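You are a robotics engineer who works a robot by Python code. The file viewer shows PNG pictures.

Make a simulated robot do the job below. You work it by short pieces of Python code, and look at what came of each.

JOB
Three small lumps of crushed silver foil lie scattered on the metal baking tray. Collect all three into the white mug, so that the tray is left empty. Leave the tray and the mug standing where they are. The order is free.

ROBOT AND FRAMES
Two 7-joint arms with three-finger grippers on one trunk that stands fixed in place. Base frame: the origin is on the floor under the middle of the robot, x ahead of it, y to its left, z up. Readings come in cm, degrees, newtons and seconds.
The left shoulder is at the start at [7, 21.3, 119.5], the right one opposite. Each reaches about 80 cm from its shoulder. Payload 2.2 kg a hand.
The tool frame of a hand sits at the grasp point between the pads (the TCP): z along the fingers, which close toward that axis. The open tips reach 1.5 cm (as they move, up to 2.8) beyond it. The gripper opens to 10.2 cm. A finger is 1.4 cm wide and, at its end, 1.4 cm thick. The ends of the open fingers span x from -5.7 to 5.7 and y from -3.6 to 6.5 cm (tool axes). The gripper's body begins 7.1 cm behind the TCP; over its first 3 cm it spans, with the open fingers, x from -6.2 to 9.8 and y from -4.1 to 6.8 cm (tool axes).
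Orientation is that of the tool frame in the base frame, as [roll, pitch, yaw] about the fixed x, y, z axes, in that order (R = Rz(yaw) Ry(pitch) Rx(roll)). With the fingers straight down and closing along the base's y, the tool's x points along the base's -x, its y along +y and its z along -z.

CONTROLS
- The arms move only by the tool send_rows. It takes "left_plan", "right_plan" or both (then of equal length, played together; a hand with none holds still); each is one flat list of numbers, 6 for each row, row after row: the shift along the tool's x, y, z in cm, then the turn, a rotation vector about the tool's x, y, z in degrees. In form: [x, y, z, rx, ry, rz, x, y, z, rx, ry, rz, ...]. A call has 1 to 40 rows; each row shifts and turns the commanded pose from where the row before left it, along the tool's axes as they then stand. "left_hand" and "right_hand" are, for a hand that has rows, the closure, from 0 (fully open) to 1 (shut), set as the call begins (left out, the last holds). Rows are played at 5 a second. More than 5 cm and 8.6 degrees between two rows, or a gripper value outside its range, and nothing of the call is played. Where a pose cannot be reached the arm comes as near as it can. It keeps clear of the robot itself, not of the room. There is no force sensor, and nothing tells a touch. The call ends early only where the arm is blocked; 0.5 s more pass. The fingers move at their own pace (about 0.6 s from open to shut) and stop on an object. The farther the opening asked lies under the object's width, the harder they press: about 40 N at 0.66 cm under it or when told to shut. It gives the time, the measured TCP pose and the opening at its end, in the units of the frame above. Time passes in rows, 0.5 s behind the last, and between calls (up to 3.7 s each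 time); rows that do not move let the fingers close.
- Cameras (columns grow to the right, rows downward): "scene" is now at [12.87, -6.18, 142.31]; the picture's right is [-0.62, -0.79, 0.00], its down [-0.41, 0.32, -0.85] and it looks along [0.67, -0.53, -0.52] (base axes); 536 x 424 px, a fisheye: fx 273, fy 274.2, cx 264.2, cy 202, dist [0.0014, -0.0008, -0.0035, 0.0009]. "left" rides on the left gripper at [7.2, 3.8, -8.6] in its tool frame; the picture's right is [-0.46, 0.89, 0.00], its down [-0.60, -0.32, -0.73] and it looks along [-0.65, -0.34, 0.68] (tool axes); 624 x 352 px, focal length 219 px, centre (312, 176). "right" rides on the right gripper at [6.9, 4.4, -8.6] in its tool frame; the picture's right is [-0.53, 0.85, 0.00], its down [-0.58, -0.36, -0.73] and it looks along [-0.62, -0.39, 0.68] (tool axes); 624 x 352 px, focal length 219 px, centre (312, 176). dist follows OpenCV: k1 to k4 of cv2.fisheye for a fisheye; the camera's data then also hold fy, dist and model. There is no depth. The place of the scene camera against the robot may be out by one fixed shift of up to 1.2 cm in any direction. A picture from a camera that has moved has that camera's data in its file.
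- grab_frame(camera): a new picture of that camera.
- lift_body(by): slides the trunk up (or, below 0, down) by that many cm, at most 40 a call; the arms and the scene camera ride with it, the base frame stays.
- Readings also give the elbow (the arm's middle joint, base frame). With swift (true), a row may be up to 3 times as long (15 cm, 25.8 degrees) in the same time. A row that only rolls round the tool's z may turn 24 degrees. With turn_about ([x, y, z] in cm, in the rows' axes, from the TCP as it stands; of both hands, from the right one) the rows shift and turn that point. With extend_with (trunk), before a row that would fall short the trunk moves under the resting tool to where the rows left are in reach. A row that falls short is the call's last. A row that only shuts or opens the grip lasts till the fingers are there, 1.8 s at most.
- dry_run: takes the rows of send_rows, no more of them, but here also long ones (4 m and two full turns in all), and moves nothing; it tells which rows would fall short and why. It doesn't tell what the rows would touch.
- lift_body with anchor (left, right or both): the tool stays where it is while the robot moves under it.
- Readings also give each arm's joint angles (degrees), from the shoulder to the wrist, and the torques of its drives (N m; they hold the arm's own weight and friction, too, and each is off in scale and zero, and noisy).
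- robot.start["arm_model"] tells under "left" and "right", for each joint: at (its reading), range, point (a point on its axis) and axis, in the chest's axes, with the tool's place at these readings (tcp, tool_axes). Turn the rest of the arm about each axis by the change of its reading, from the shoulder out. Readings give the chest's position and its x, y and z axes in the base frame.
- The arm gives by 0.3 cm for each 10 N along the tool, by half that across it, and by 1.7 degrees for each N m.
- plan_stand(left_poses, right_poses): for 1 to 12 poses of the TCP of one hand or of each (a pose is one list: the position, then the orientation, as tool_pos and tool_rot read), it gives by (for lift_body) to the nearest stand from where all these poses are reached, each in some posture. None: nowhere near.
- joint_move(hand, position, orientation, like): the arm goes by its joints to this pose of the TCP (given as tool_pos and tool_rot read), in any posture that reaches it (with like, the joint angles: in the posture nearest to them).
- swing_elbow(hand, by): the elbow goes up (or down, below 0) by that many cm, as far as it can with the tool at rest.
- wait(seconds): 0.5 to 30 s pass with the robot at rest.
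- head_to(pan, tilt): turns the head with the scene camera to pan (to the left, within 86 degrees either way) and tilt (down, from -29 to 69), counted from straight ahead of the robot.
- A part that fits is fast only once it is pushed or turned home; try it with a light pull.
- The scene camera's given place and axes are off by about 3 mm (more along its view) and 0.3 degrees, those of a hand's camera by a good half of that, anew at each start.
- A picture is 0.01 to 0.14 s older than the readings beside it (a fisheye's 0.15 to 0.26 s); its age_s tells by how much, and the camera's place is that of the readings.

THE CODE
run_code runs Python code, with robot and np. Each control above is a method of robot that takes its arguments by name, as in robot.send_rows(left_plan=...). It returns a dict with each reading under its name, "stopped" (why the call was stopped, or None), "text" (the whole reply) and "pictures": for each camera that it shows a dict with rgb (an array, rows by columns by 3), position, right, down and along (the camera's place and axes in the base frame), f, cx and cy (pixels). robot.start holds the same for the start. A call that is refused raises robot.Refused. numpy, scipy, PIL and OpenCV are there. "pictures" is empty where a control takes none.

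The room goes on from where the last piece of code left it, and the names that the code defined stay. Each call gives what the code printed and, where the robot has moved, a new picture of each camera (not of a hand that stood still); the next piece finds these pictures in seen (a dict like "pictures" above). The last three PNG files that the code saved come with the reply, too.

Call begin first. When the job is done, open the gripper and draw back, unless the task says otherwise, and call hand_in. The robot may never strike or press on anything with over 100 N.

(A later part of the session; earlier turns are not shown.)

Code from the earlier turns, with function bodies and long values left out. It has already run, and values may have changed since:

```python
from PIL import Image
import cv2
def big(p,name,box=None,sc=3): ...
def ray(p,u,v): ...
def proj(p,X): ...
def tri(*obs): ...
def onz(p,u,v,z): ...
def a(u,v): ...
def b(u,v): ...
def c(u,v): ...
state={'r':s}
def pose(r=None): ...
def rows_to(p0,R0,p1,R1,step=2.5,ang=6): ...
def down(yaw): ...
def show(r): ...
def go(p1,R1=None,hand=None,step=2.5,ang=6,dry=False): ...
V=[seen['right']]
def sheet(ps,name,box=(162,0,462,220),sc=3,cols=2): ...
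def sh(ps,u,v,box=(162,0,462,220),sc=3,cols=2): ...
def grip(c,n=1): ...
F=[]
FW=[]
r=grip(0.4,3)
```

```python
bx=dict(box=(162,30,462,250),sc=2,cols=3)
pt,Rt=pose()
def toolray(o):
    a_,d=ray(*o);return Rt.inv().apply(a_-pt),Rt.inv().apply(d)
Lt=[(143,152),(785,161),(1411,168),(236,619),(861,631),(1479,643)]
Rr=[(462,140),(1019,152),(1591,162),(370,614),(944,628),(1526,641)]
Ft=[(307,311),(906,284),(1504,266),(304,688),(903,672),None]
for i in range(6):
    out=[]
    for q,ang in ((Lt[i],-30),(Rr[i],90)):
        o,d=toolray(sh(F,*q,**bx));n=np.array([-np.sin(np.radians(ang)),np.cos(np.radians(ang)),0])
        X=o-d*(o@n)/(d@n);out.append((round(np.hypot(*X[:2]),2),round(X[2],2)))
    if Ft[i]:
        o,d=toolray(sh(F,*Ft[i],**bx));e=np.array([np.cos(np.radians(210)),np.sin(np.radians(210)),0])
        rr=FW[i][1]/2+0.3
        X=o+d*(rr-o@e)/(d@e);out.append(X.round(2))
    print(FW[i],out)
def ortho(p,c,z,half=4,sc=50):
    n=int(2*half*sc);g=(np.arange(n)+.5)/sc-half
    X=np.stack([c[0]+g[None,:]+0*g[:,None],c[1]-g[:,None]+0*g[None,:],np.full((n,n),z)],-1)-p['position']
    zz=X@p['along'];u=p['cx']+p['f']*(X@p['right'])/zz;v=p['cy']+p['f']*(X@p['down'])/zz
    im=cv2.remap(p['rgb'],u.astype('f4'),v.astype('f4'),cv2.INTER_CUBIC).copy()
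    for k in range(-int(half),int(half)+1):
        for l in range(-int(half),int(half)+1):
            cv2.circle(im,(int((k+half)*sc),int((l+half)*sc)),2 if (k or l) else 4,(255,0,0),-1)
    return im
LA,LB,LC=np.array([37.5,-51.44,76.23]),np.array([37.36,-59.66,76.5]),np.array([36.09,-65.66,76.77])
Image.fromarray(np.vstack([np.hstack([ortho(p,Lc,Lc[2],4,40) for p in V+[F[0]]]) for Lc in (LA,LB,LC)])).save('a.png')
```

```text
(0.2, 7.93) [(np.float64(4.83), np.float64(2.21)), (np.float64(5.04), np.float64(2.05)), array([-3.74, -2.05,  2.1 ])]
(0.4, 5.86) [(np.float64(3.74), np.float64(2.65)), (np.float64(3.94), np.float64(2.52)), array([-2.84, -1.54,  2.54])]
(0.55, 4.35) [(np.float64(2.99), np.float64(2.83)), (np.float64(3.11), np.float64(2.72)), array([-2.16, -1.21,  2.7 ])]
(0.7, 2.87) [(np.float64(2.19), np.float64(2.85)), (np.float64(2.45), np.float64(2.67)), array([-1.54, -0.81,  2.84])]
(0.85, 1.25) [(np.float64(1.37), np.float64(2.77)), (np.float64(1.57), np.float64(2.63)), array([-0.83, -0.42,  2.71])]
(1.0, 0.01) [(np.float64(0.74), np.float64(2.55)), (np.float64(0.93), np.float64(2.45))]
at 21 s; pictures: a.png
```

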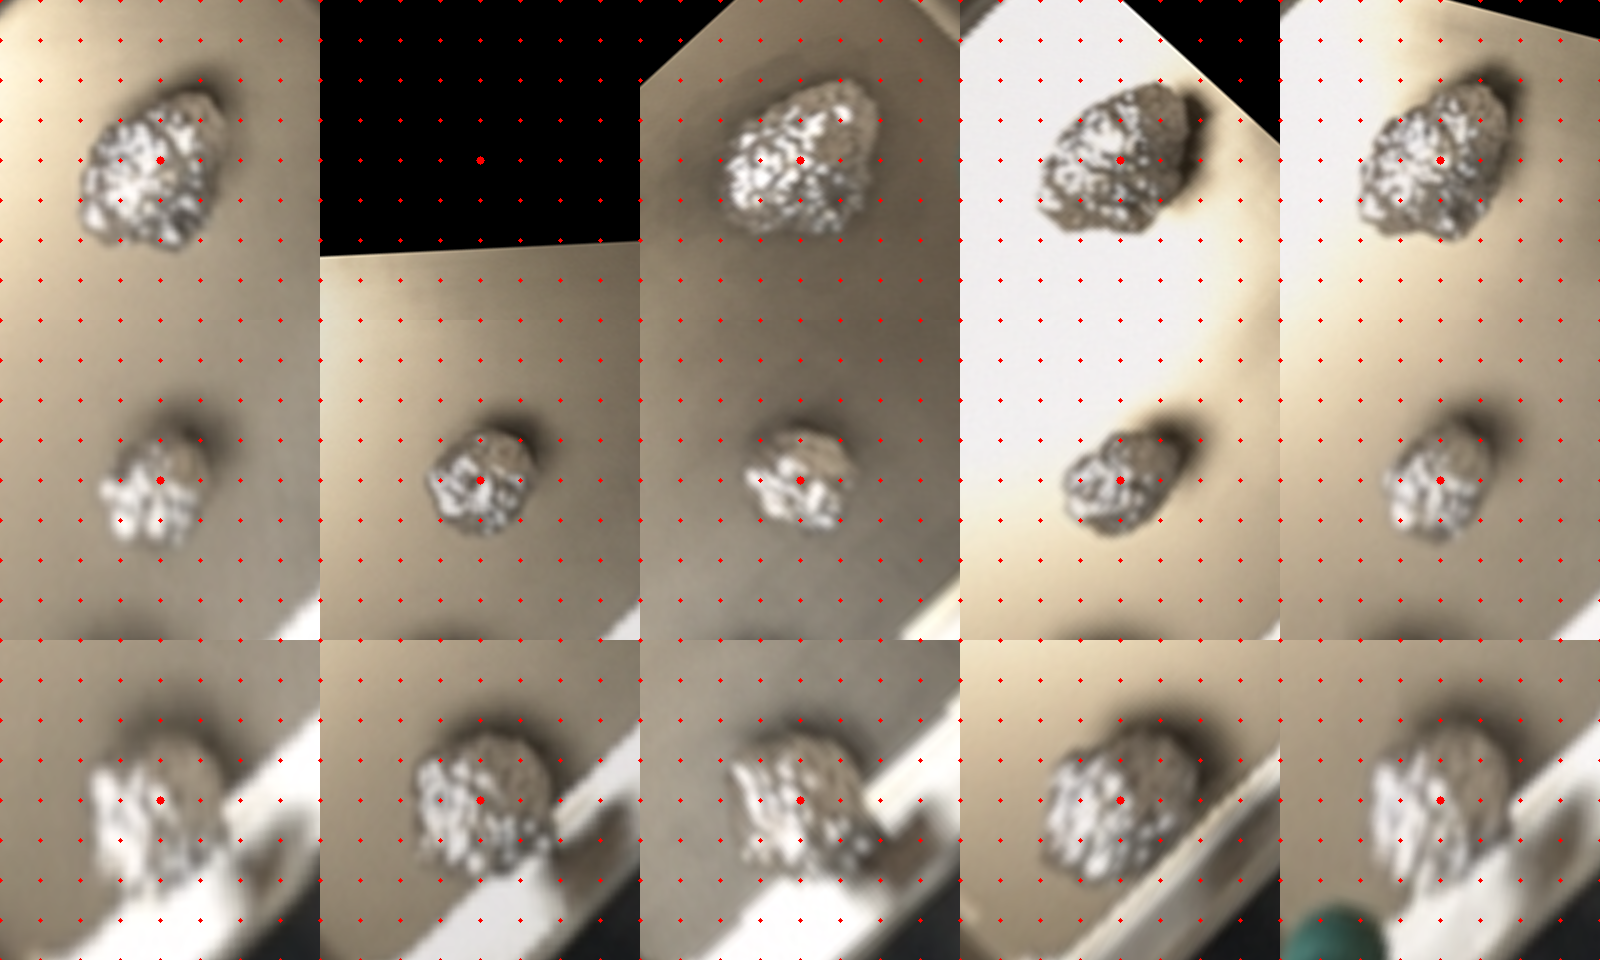

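```python
r=go([42,-48,97],down(107.5),hand=0.0)
M=[]
r=go([52,-39,97],down(107.5));M.append(robot.grab_frame(camera='right')['pictures']['right'])
r=go([52,-39,96],down(160));M.append(robot.grab_frame(camera='right')['pictures']['right'])
r=go([54,-35,93],down(125));M.append(robot.grab_frame(camera='right')['pictures']['right'])
sheet(M,'a.png')
```

```text
{'stopped': None, 'clock': 22.5, 'right_tool_pos': [42.04, -48.08, 96.99], 'right_tool_rot': [-180.0, -0.2, 107.7], 'right_gripper_width': 9.99, 'right_joint angles': [65.2, 75.6, -42.3, 90.0, -96.2, 113.6, -97.1], 'right_joint torques': [9.99, 4.85, 6.74, 0.34, 0.02, 0.04, -0.02], 'right_elbow': [16.54, -50.59, 107.37], 'chest position': [0.02, 0.05, 109.46]}
{'stopped': None, 'clock': 24.5, 'right_tool_pos': [52.1, -38.91, 96.92], 'right_tool_rot': [-179.8, 0.1, 107.2], 'right_gripper_width': 9.99, 'right_joint angles': [88.2, 56.1, -70.2, 76.1, -95.7, 107.7, -88.2], 'right_joint torques': [14.19, 0.9, 6.56, 0.54, 0.17, -0.15, -0.02], 'right_elbow': [26.05, -44.72, 110.45], 'chest position': [0.02, 0.04, 109.86]}
{'stopped': None, 'clock': 26.9, 'right_tool_pos': [51.93, -39.1, 96.13], 'right_tool_rot': [179.8, 0.0, 160.3], 'right_gripper_width': 9.99, 'right_joint angles': [87.4, 57.0, -70.8, 77.1, -95.3, 106.2, -141.4], 'right_joint torques': [14.64, 0.2, 6.63, 0.19, -0.02, 0.02, -0.06], 'right_elbow': [25.79, -45.5, 110.1], 'chest position': [0.01, 0.04, 109.86]}
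{'stopped': None, 'clock': 28.5, 'right_tool_pos': [54.18, -34.91, 93.06], 'right_tool_rot': [-179.8, -0.1, 124.9], 'right_gripper_width': 9.99, 'right_joint angles': [83.9, 51.1, -71.0, 75.9, -97.3, 103.0, -101.5], 'right_joint torques': [14.49, 0.65, 6.76, 0.61, 0.06, -0.11, 0.03], 'right_elbow': [28.3, -43.12, 108.86], 'chest position': [0.03, 0.07, 109.86]}
at 29 s; pictures: scene, right, a.png
```

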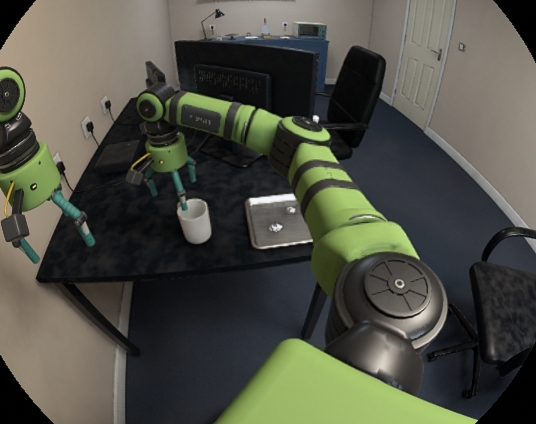

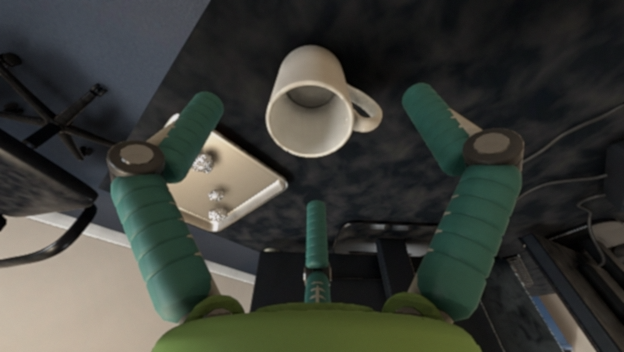

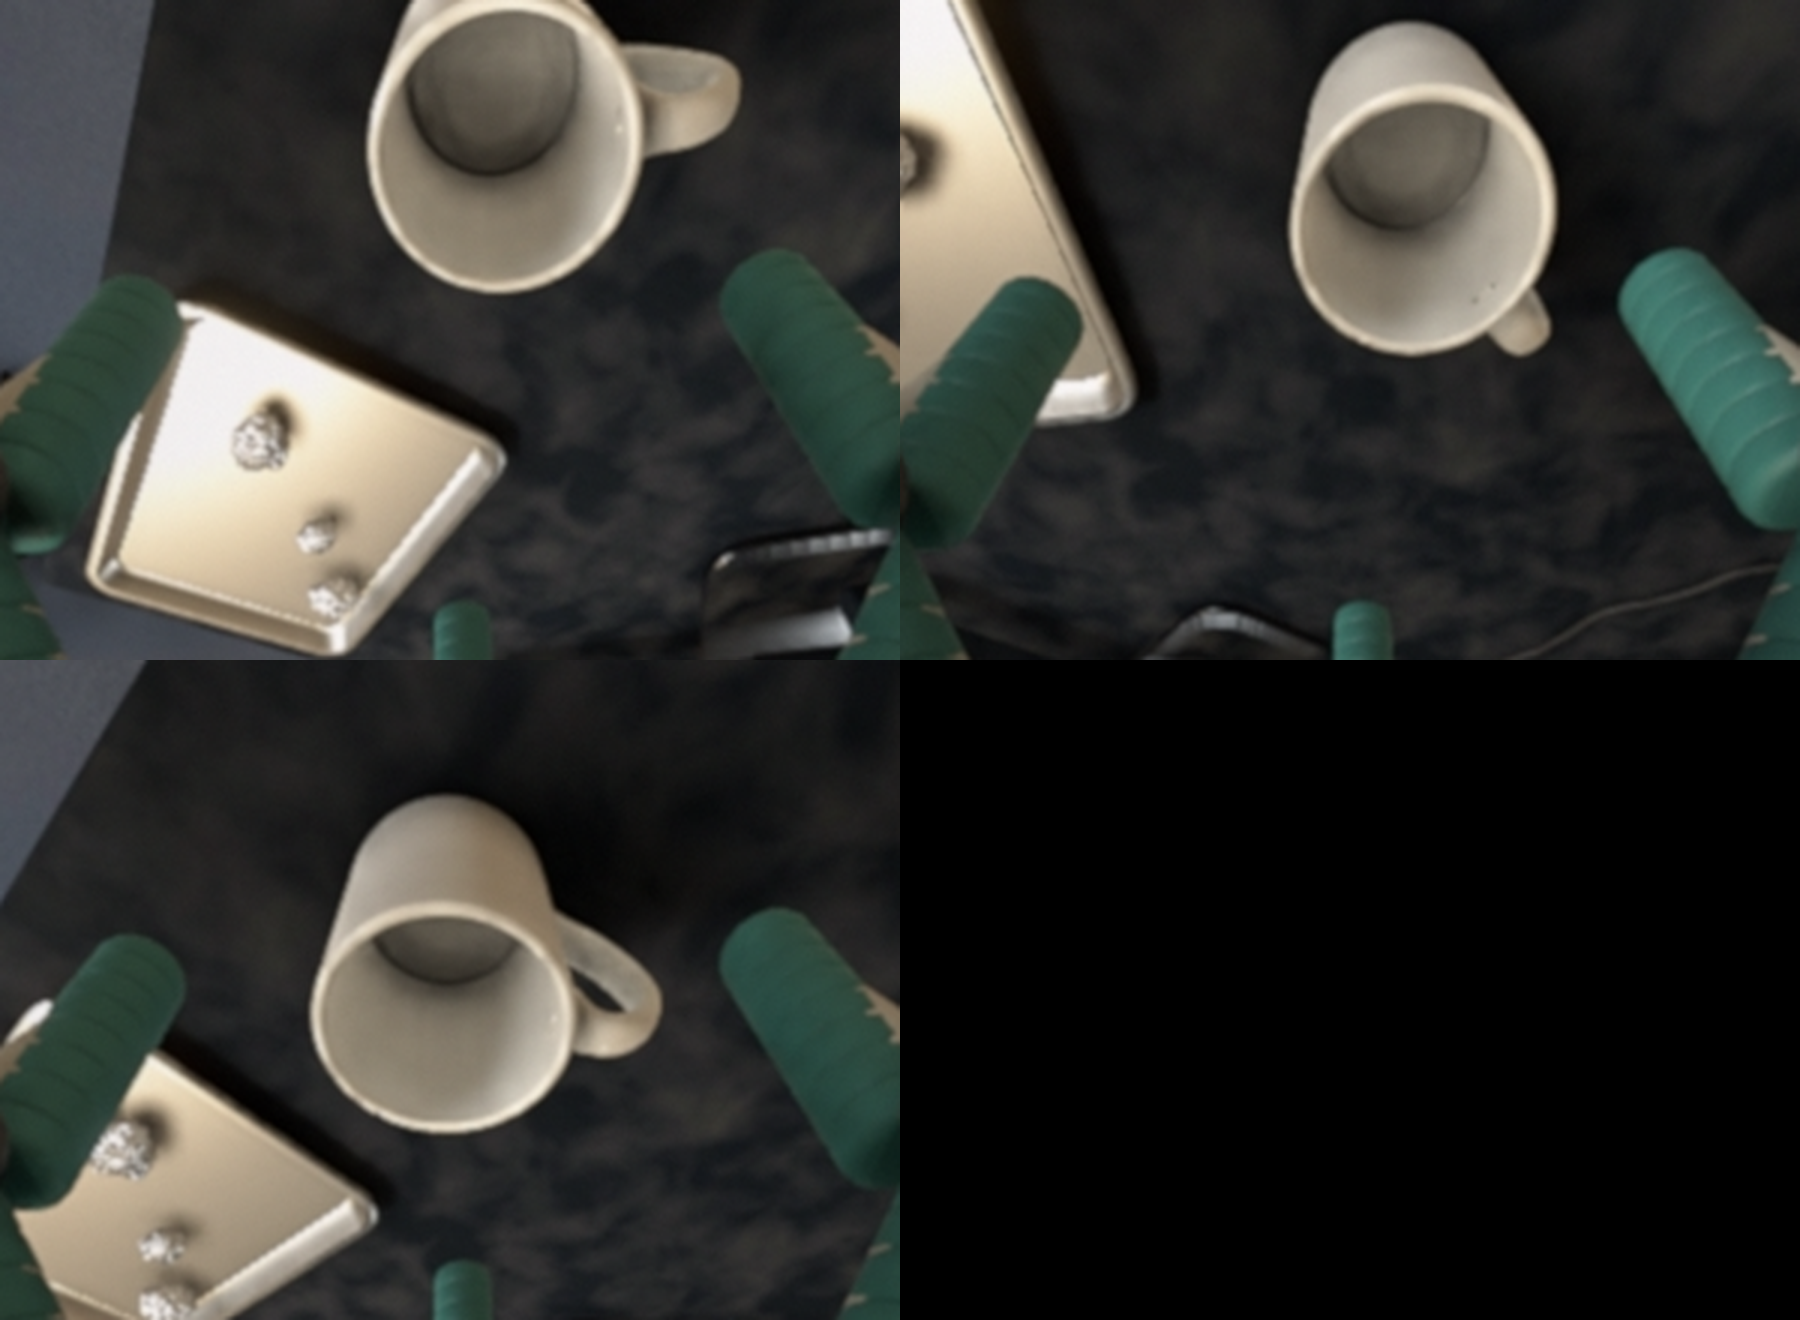

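```python
from scipy.optimize import least_squares
pts=[(374,150),(500,287),(636,140),(405,55),(600,35),(410,245),(597,245),(1297,225),(1430,92),(1549,212),(1412,348),(1335,140),(1515,130),(1330,312),(1510,305),(317,1012),(440,908),(568,1015),(445,1126),(355,938),(535,942),(355,1092),(535,1092)]
obs=[ray(*sh(M,*q)) for q in pts]
def res(x): return [np.linalg.norm((o+d*(x[2]-o[2])/d[2])[:2]-x[:2])-x[3] for o,d in obs]
f=least_squares(res,[55,-38,84,4]);print(f.x,np.round(f.fun,2));MUG=f.x
r=go([48,-42,95],down(110))
r=go([37.4,-51.6,92],down(100),hand=0.35)
r=go([37.4,-51.6,83],down(100),step=2)
def mark(p,pts,name,box=(162,0,462,250),sc=4):
    im=np.array(Image.fromarray(p['rgb']).crop(box).resize(((box[2]-box[0])*sc,(box[3]-box[1])*sc),Image.LANCZOS))
    for X in pts:
        u,v=proj(p,X);cv2.drawMarker(im,(int((u+.5-box[0])*sc),int((v+.5-box[1])*sc)),(255,0,0),cv2.MARKER_CROSS,12,1)
    Image.fromarray(im).save(name)
def cam(): return robot.grab_frame(camera='right')['pictures']['right']
pA=cam();mark(pA,[LA,LB,LC],'a.png')
Image.fromarray(ortho(pA,LA,LA[2],4,60)).save('b.png')
```

```text
[ 54.04600018 -38.07137331  84.34414412   3.84999818] [-0.03 -0.06  0.11  0.07  0.19 -0.15  0.16  0.04  0.04  0.01  0.02 -0.03
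 -0.05 -0.01 -0.01  0.09 -0.06 -0.18  0.01  0.03 -0.1   0.03 -0.12]
{'stopped': None, 'clock': 29.9, 'right_tool_pos': [47.73, -41.96, 94.8], 'right_tool_rot': [179.8, 0.1, 110.2], 'right_gripper_width': 9.99, 'right_joint angles': [82.6, 67.2, -68.0, 87.1, -93.8, 104.8, -91.3], 'right_joint torques': [12.21, 1.21, 7.03, -0.01, 0.05, 0.04, -0.09], 'right_elbow': [21.32, -48.05, 109.19], 'chest position': [0.05, 0.07, 109.86]}
{'stopped': None, 'clock': 31.7, 'right_tool_pos': [37.6, -51.8, 91.98], 'right_tool_rot': [179.8, 0.0, 99.7], 'right_gripper_width': 6.43, 'right_joint angles': [74.9, 90.4, -68.4, 95.8, -89.2, 96.4, -94.4], 'right_joint torques': [6.98, 3.51, 7.46, -0.32, 0.0, -0.08, -0.01], 'right_elbow': [9.56, -51.39, 110.56], 'chest position': [0.03, 0.05, 109.86]}
{'stopped': None, 'clock': 33.2, 'right_tool_pos': [37.16, -51.44, 83.14], 'right_tool_rot': [-179.9, 0.2, 100.3], 'right_gripper_width': 6.43, 'right_joint angles': [65.4, 90.3, -75.5, 96.2, -91.1, 80.0, -94.1], 'right_joint torques': [6.67, 5.66, 7.19, -0.25, 0.04, -0.14, -0.03], 'right_elbow': [9.95, -51.33, 109.36], 'chest position': [0.03, 0.04, 109.86]}
at 33 s; pictures: scene, right, a.png, b.png
```

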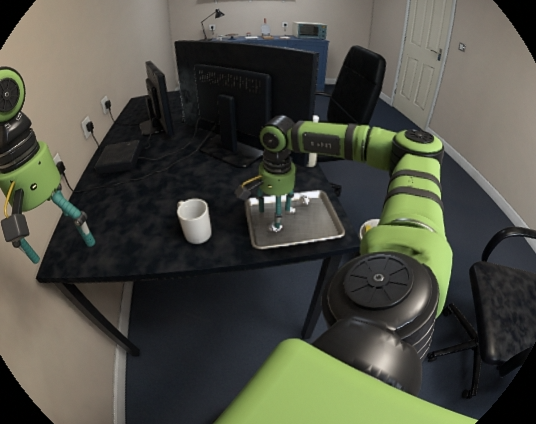

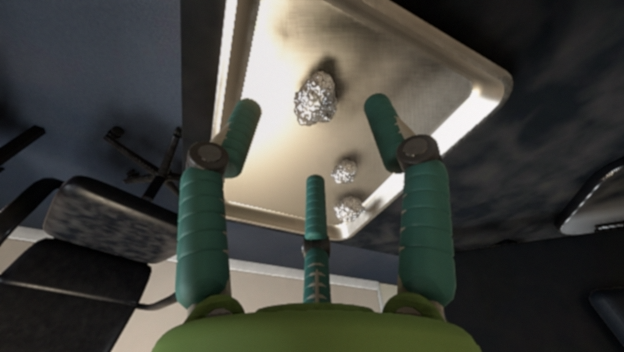

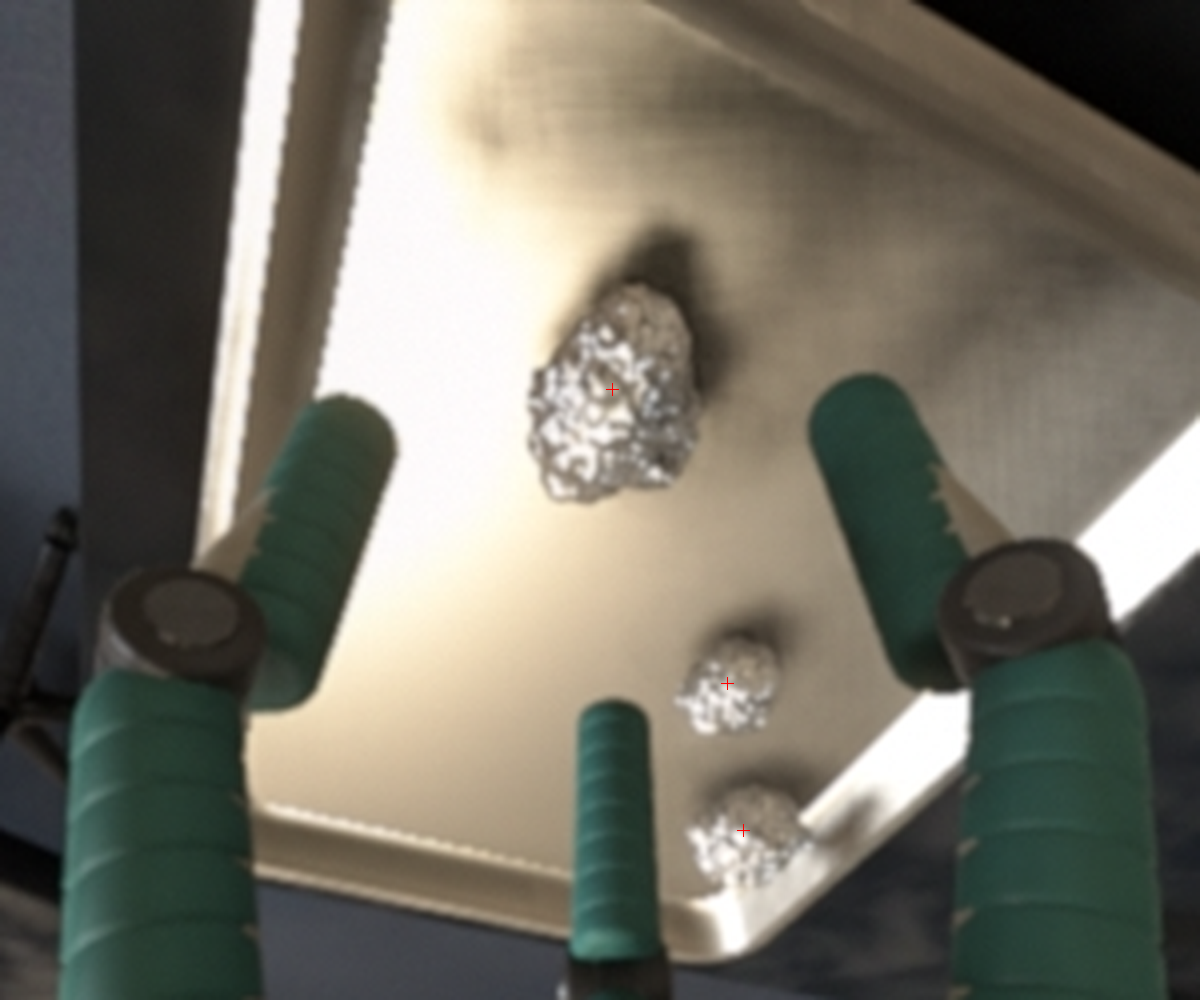

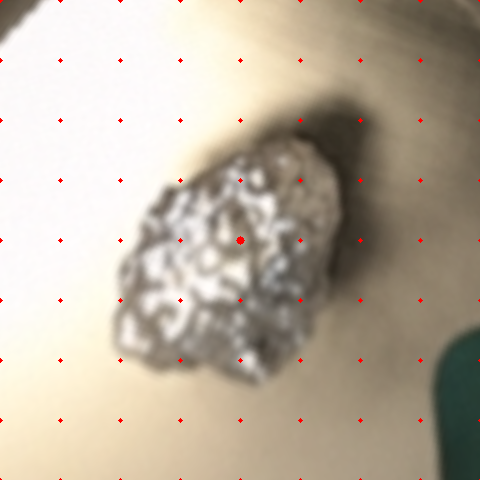

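```python
r=go([37.35,-51.55,80],down(100),step=1.2)
r=go([37.35,-51.55,78.35],down(100),step=0.6)
pA2=cam();mark(pA2,[LA,LB,LC],'a.png')
big(robot.grab_frame(camera='scene')['pictures']['scene'],'b.png',(230,160,350,260),8)
```

```text
{'stopped': None, 'clock': 34.3, 'right_tool_pos': [37.44, -51.57, 80.04], 'right_tool_rot': [-179.9, 0.1, 99.8], 'right_gripper_width': 6.43, 'right_joint angles': [62.3, 88.5, -77.5, 94.1, -91.9, 75.0, -94.0], 'right_joint torques': [6.59, 5.67, 7.19, -0.49, 0.0, -0.14, 0.04], 'right_elbow': [10.52, -51.45, 108.54], 'chest position': [0.03, 0.04, 109.86]}
{'stopped': None, 'clock': 35.3, 'right_tool_pos': [37.35, -51.57, 78.25], 'right_tool_rot': [-179.6, -0.4, 100.1], 'right_gripper_width': 6.43, 'right_joint angles': [60.5, 87.4, -78.7, 92.6, -91.8, 72.4, -94.9], 'right_joint torques': [7.0, 6.28, 7.11, -0.36, 0.05, -0.15, -0.01], 'right_elbow': [10.92, -51.38, 108.41], 'chest position': [0.02, 0.05, 109.86]}
at 35 s; pictures: scene, right, a.png, b.png
```

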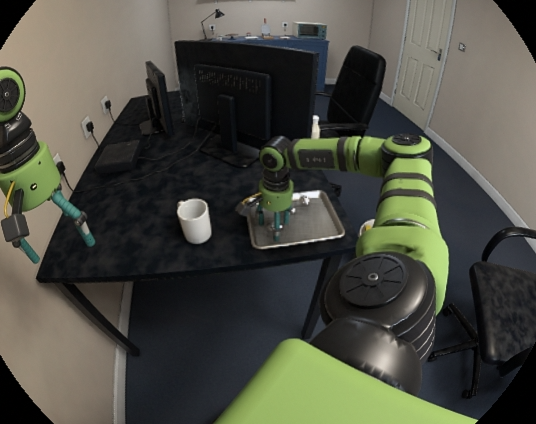

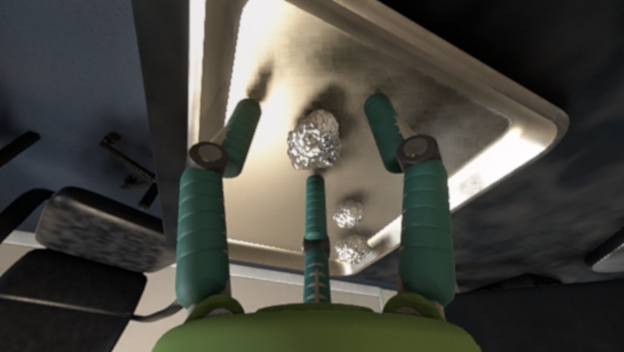

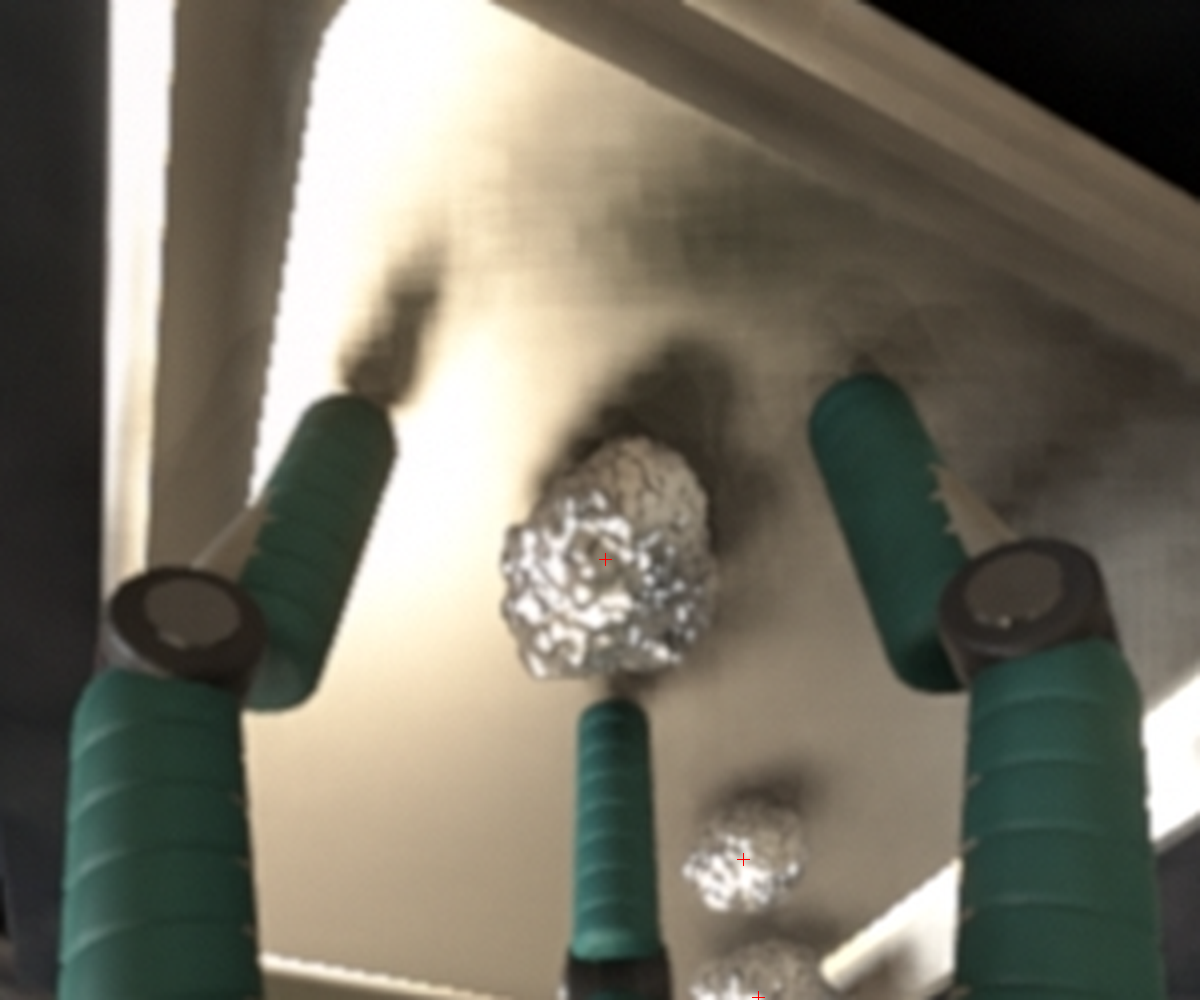

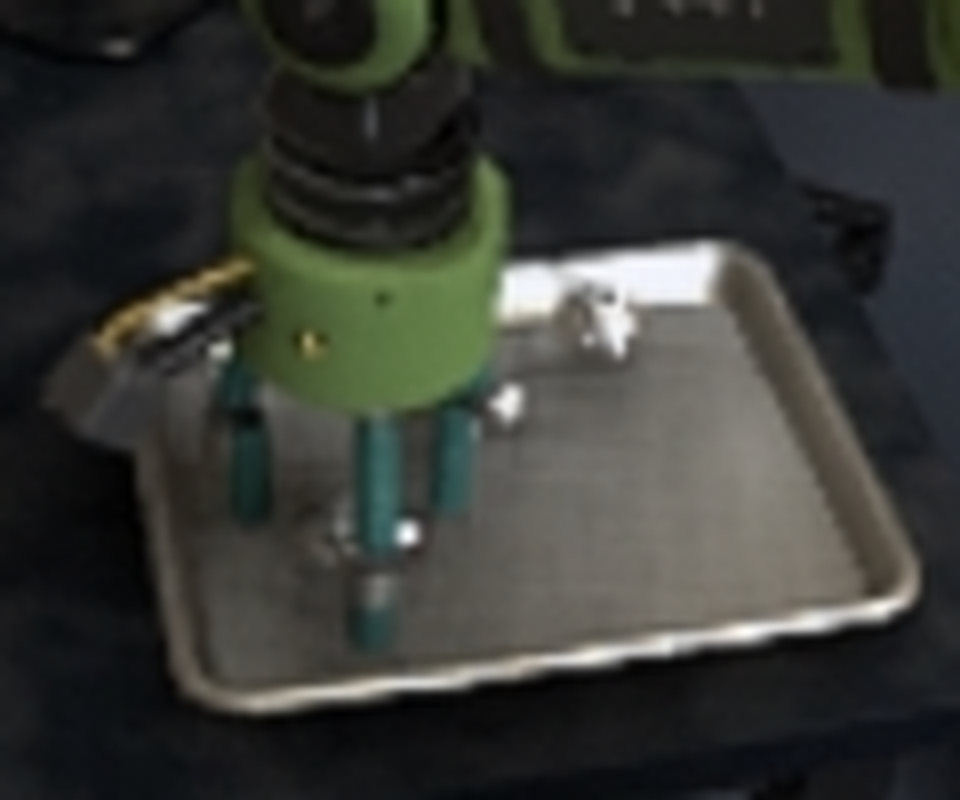

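```python
def close_on(c0,cmax=0.92,dc=0.04):
    c_=c0
    while c_<=cmax:
        r=grip(c_,2);w=r['right_gripper_width'];ask=10*(1-c_)-0.12
        print(round(c_,2),'ask',round(ask,2),'w',w,r['right_tool_pos'],r['right_joint torques'][:3])
        if w-ask>0.3:break
        c_+=dc
    return c_
cA=close_on(0.58)
p=cam();mark(p,[LA],'a.png')
```

```text
0.58 ask 4.08 w 4.07 [37.34, -51.55, 78.25] [7.03, 7.41, 7.0]
0.62 ask 3.68 w 3.71 [37.32, -51.55, 78.25] [7.09, 7.14, 7.09]
0.66 ask 3.28 w 3.25 [37.32, -51.55, 78.25] [7.59, 6.33, 7.18]
0.7 ask 2.88 w 3.1 [37.33, -51.53, 78.26] [7.77, 6.24, 7.34]
0.74 ask 2.48 w 3.06 [37.34, -51.53, 78.26] [6.91, 6.95, 7.08]
at 39 s; pictures: scene, right, a.png
```

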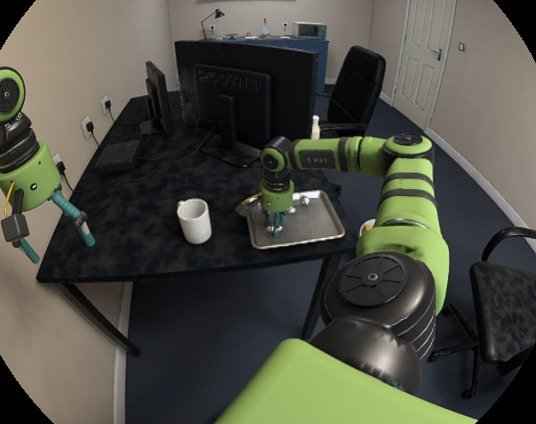

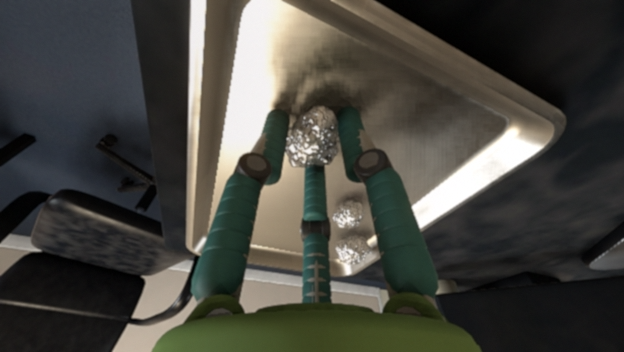

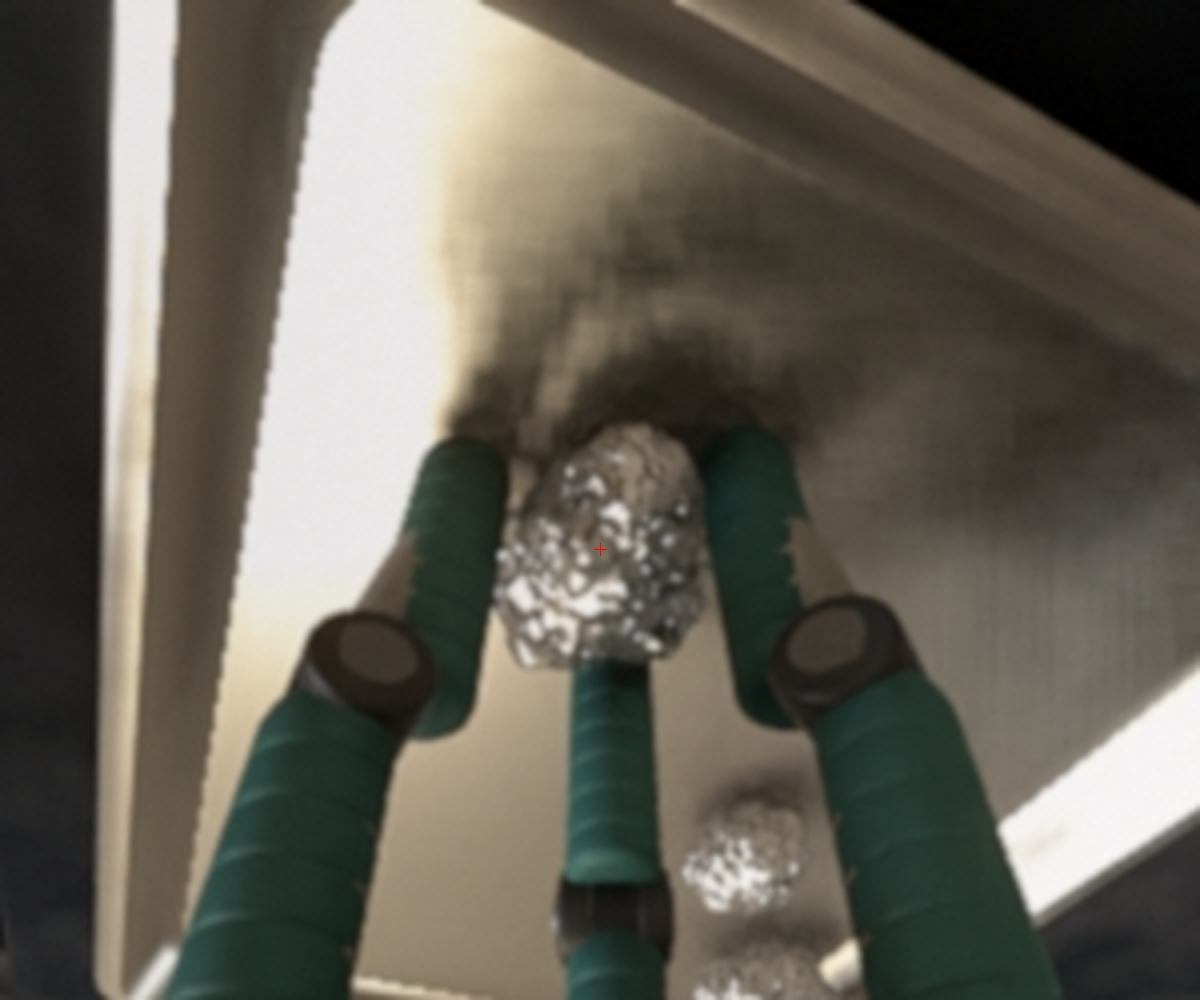

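```python
r=go([37.35,-51.55,82],step=1.0)
r=go([37.35,-51.55,92],step=2.0)
```

```text
{'stopped': None, 'clock': 40.6, 'right_tool_pos': [37.36, -51.72, 81.91], 'right_tool_rot': [179.8, -0.3, 100.3], 'right_gripper_width': 3.06, 'right_joint angles': [62.9, 89.7, -75.2, 95.1, -90.9, 77.6, -94.8], 'right_joint torques': [7.46, 6.7, 7.97, -0.35, 0.15, 0.05, -0.04], 'right_elbow': [9.93, -51.33, 109.03], 'chest position': [0.02, 0.05, 109.86]}
{'stopped': None, 'clock': 42.3, 'right_tool_pos': [37.43, -51.45, 92.18], 'right_tool_rot': [179.8, -0.3, 100.2], 'right_gripper_width': 3.06, 'right_joint angles': [70.6, 90.7, -64.2, 96.2, -88.7, 96.2, -94.6], 'right_joint torques': [7.39, 3.82, 8.04, -0.67, 0.03, 0.03, -0.03], 'right_elbow': [9.76, -51.69, 110.2], 'chest position': [0.02, 0.06, 109.86]}
at 42 s; pictures: scene, right
```

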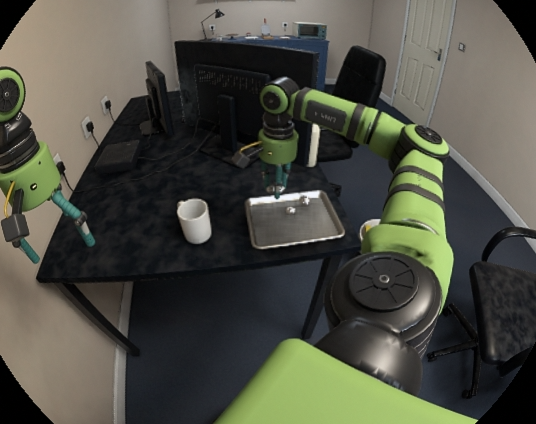

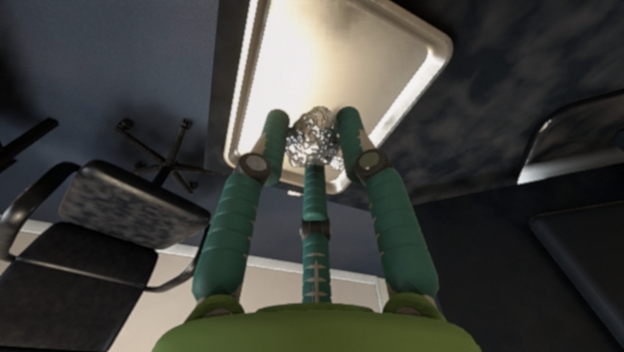

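```python
r=go([54.05,-38.07,92],down(100),step=2.0)
r=go([54.05,-38.07,88.2],down(100),step=1.0)
ring=[[MUG[0]+MUG[3]*np.cos(t),MUG[1]+MUG[3]*np.sin(t),MUG[2]] for t in np.linspace(0,2*np.pi,24,endpoint=False)]
p=cam();mark(p,ring,'a.png')
big(robot.grab_frame(camera='scene')['pictures']['scene'],'b.png',(140,150,250,260),8)
```

```text
{'stopped': None, 'clock': 45.1, 'right_tool_pos': [54.07, -38.21, 91.94], 'right_tool_rot': [180.0, 0.2, 99.7], 'right_gripper_width': 3.06, 'right_joint angles': [80.6, 52.9, -67.4, 72.9, -100.2, 102.7, -82.0], 'right_joint torques': [14.66, 1.89, 7.07, 1.0, 0.05, -0.19, -0.04], 'right_elbow': [27.06, -43.86, 107.55], 'chest position': [0.09, 0.03, 109.89]}
{'stopped': None, 'clock': 46.4, 'right_tool_pos': [53.99, -37.89, 88.08], 'right_tool_rot': [-179.8, -0.4, 100.3], 'right_gripper_width': 3.06, 'right_joint angles': [76.4, 53.0, -68.2, 73.3, -100.7, 98.2, -82.2], 'right_joint torques': [14.25, 2.84, 6.82, 1.27, 0.0, -0.16, 0.0], 'right_elbow': [27.01, -43.87, 106.26], 'chest position': [0.12, 0.04, 109.89]}
at 46 s; pictures: scene, right, a.png, b.png
```

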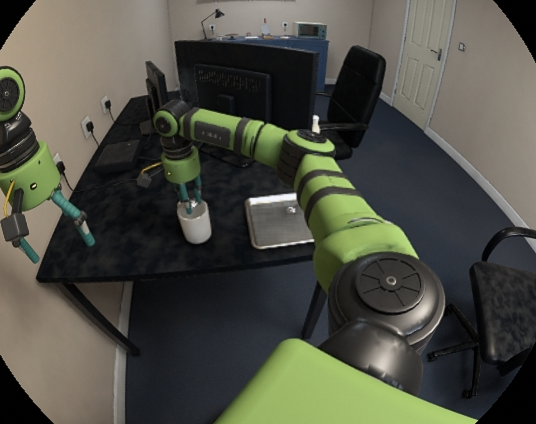

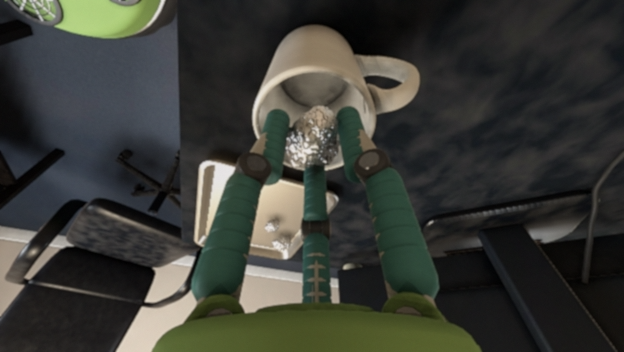

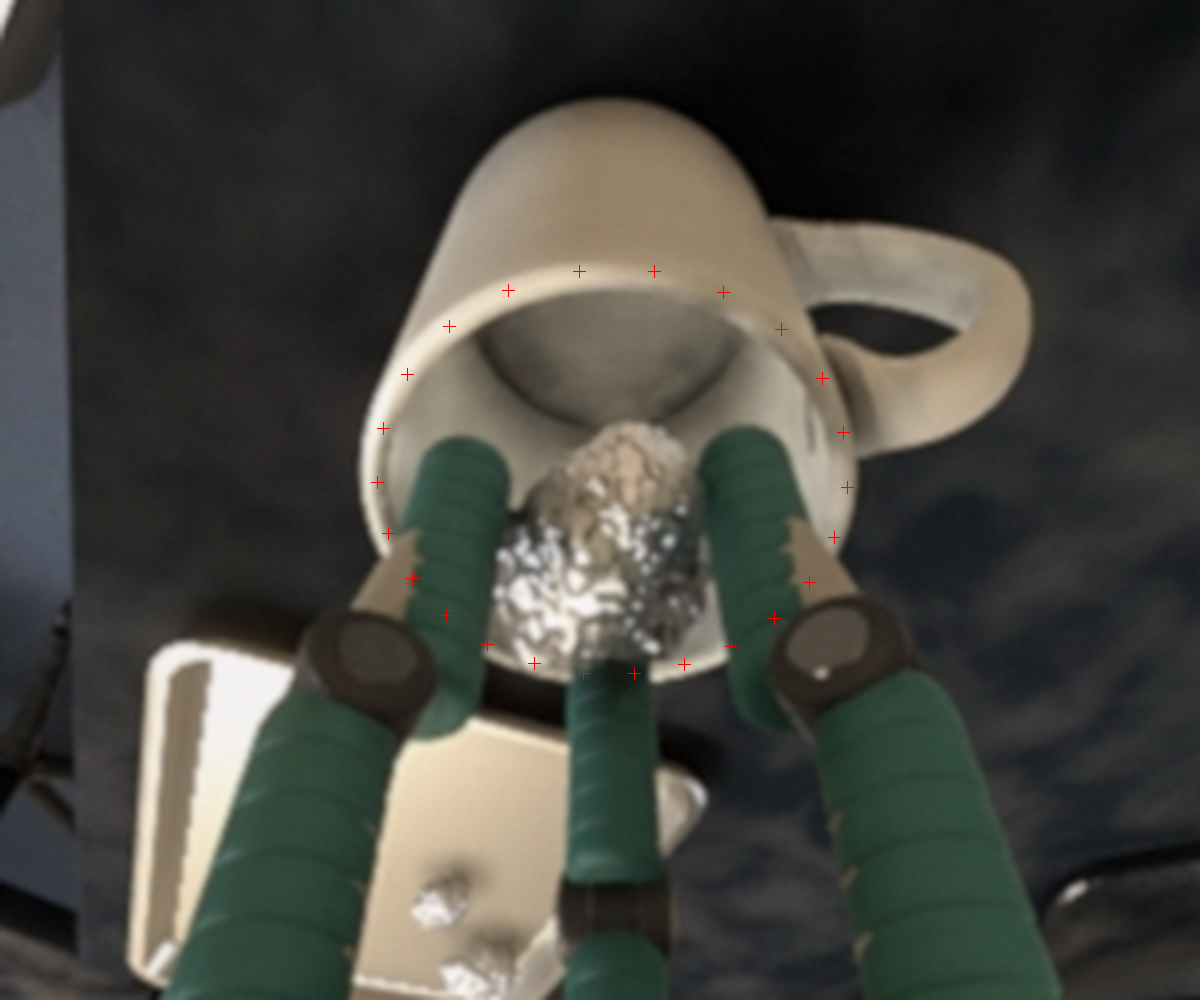

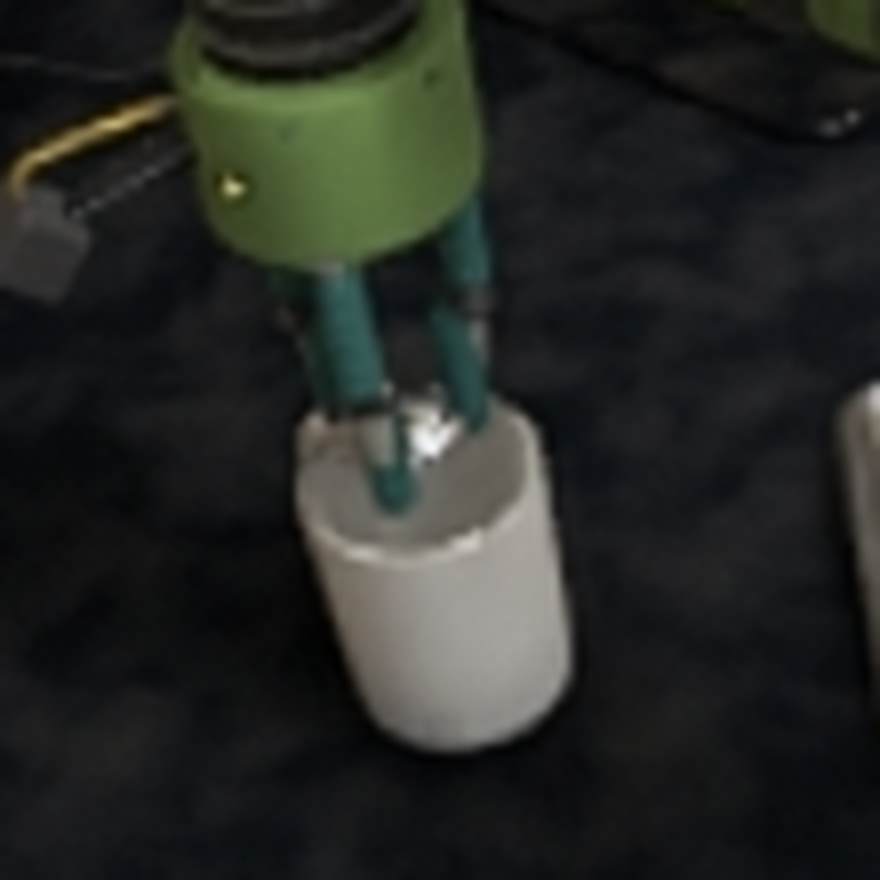

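```python
r=go([54.05,-38.07,85.7],down(100),step=0.7)
r=grip(0.63,4);show(r)
p=cam();mark(p,ring,'a.png')
```

```text
{'stopped': None, 'clock': 47.7, 'right_tool_pos': [54.28, -37.93, 85.76], 'right_tool_rot': [180.0, 0.2, 99.8], 'right_gripper_width': 3.06, 'right_joint angles': [74.0, 52.9, -68.8, 73.1, -101.8, 95.1, -81.9], 'right_joint torques': [14.07, 3.07, 6.71, 1.3, -0.02, -0.13, 0.01], 'right_elbow': [26.7, -43.65, 105.4], 'chest position': [0.12, 0.04, 109.89]}
{'stopped': None, 'clock': 48.9, 'right_tool_pos': [54.26, -37.94, 85.76], 'right_tool_rot': [180.0, 0.2, 99.7], 'right_gripper_width': 3.49, 'right_joint angles': [74.0, 53.0, -68.8, 73.1, -101.8, 95.1, -81.9], 'right_joint torques': [14.89, 2.62, 6.93, 0.94, 0.04, -0.03, 0.03], 'right_elbow': [26.7, -43.65, 105.4], 'chest position': [0.11, 0.04, 109.89]}
at 50 s; pictures: scene, right, a.png
```

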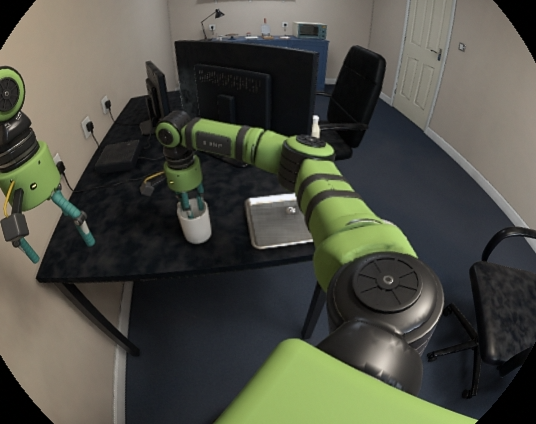

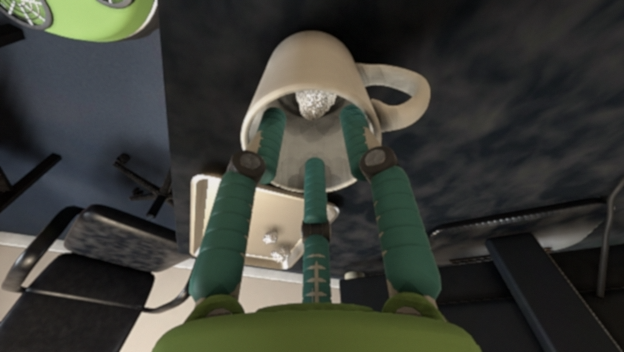

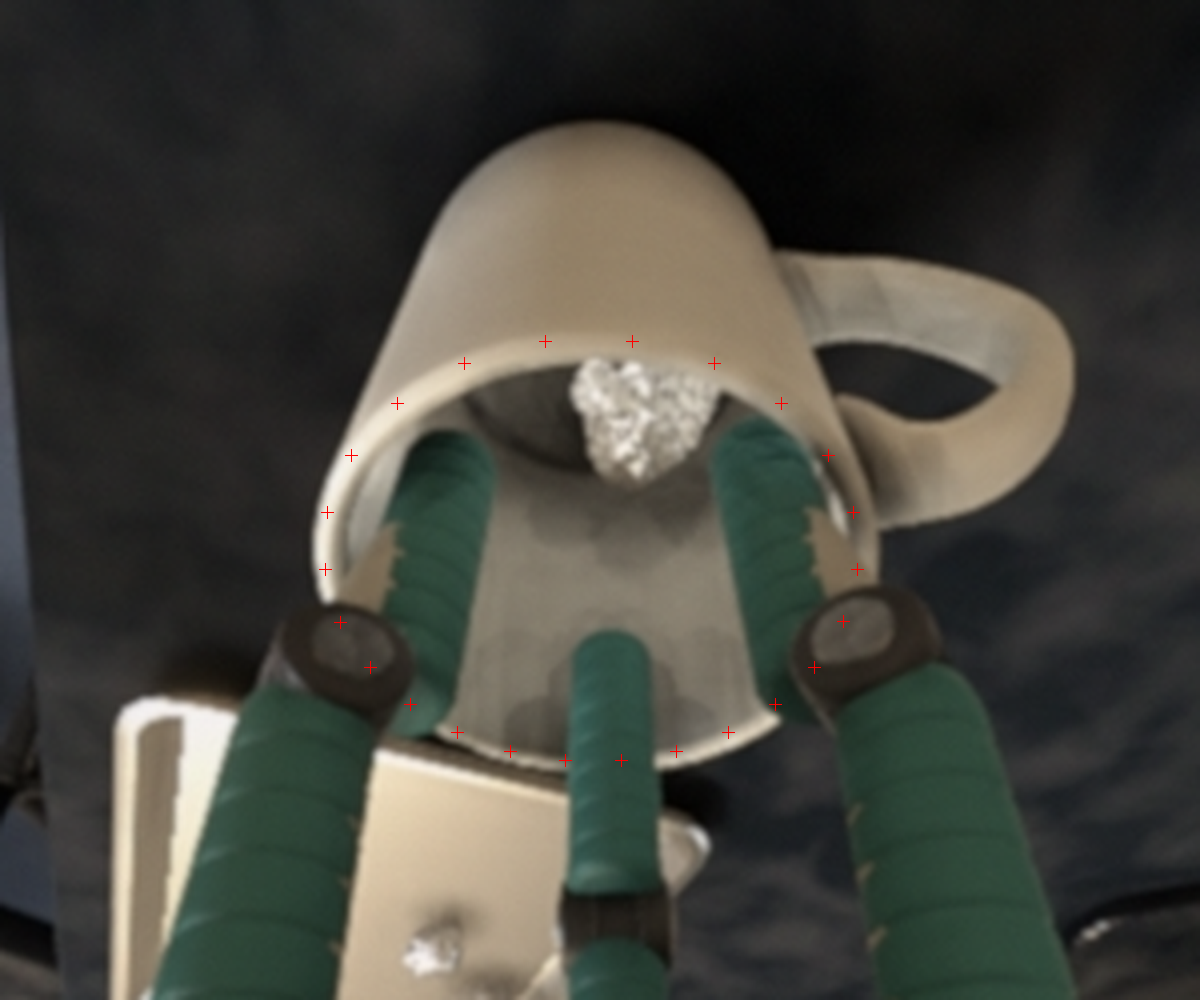

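```python
r=go([54.1,-38.0,92],down(100),step=1.5,hand=0.67)
r=go([37.4,-59.6,90],down(100),step=2.5,hand=0.5)
W=[]
r=go([37.4,-59.6,83.5],down(140),step=1.5);W.append(cam())
r=go([37.4,-59.6,83.5],down(100));W.append(cam())
r=go([37.4,-59.6,83.5],down(62));W.append(cam())
sheet(W,'a.png',box=(212,50,412,250),sc=3,cols=3)
Image.fromarray(np.vstack([np.hstack([ortho(p,Lc,Lc[2],4,60) for p in W]) for Lc in (LB,LC)])).save('b.png')
```

```text
{'stopped': None, 'clock': 53.9, 'right_tool_pos': [54.03, -38.17, 91.96], 'right_tool_rot': [179.9, 0.2, 100.3], 'right_gripper_width': 3.09, 'right_joint angles': [80.5, 53.0, -67.1, 73.3, -100.2, 102.8, -82.3], 'right_joint torques': [15.09, 1.06, 6.47, 0.42, -0.02, -0.02, -0.06], 'right_elbow': [26.94, -43.9, 107.26], 'chest position': [0.12, 0.04, 109.89]}
{'stopped': None, 'clock': 56.8, 'right_tool_pos': [37.3, -59.49, 90.07], 'right_tool_rot': [-180.0, -0.3, 99.7], 'right_gripper_width': 4.91, 'right_joint angles': [68.9, 88.4, -65.2, 77.1, -91.1, 93.6, -111.3], 'right_joint torques': [7.12, 5.18, 7.54, -0.59, 0.01, 0.04, -0.04], 'right_elbow': [10.59, -51.28, 109.55], 'chest position': [0.12, 0.05, 109.89]}
{'stopped': None, 'clock': 58.6, 'right_tool_pos': [37.44, -59.61, 83.33], 'right_tool_rot': [-179.7, -0.1, 140.2], 'right_gripper_width': 4.91, 'right_joint angles': [61.0, 87.6, -69.5, 76.6, -89.4, 81.7, -151.6], 'right_joint torques': [6.84, 7.75, 6.82, -0.18, -0.04, -0.12, -0.08], 'right_elbow': [11.1, -51.24, 108.79], 'chest position': [0.13, 0.03, 109.89]}
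{'stopped': None, 'clock': 60.5, 'right_tool_pos': [37.28, -59.51, 83.66], 'right_tool_rot': [-180.0, 0.0, 99.8], 'right_gripper_width': 4.91, 'right_joint angles': [59.9, 87.7, -68.0, 76.6, -89.2, 81.9, -111.1], 'right_joint torques': [6.78, 7.21, 7.3, -0.54, 0.01, -0.03, 0.04], 'right_elbow': [10.97, -50.96, 108.61], 'chest position': [0.11, 0.04, 109.89]}
{'stopped': None, 'clock': 62.4, 'right_tool_pos': [37.46, -59.85, 83.38], 'right_tool_rot': [-179.9, -0.1, 62.3], 'right_gripper_width': 4.91, 'right_joint angles': [58.7, 87.3, -66.7, 75.8, -89.2, 81.9, -74.2], 'right_joint torques': [7.73, 7.47, 7.47, -0.74, -0.09, 0.03, 0.04], 'right_elbow': [11.13, -51.46, 108.54], 'chest position': [0.11, 0.04, 109.89]}
at 62 s; pictures: scene, right, a.png, b.png
```

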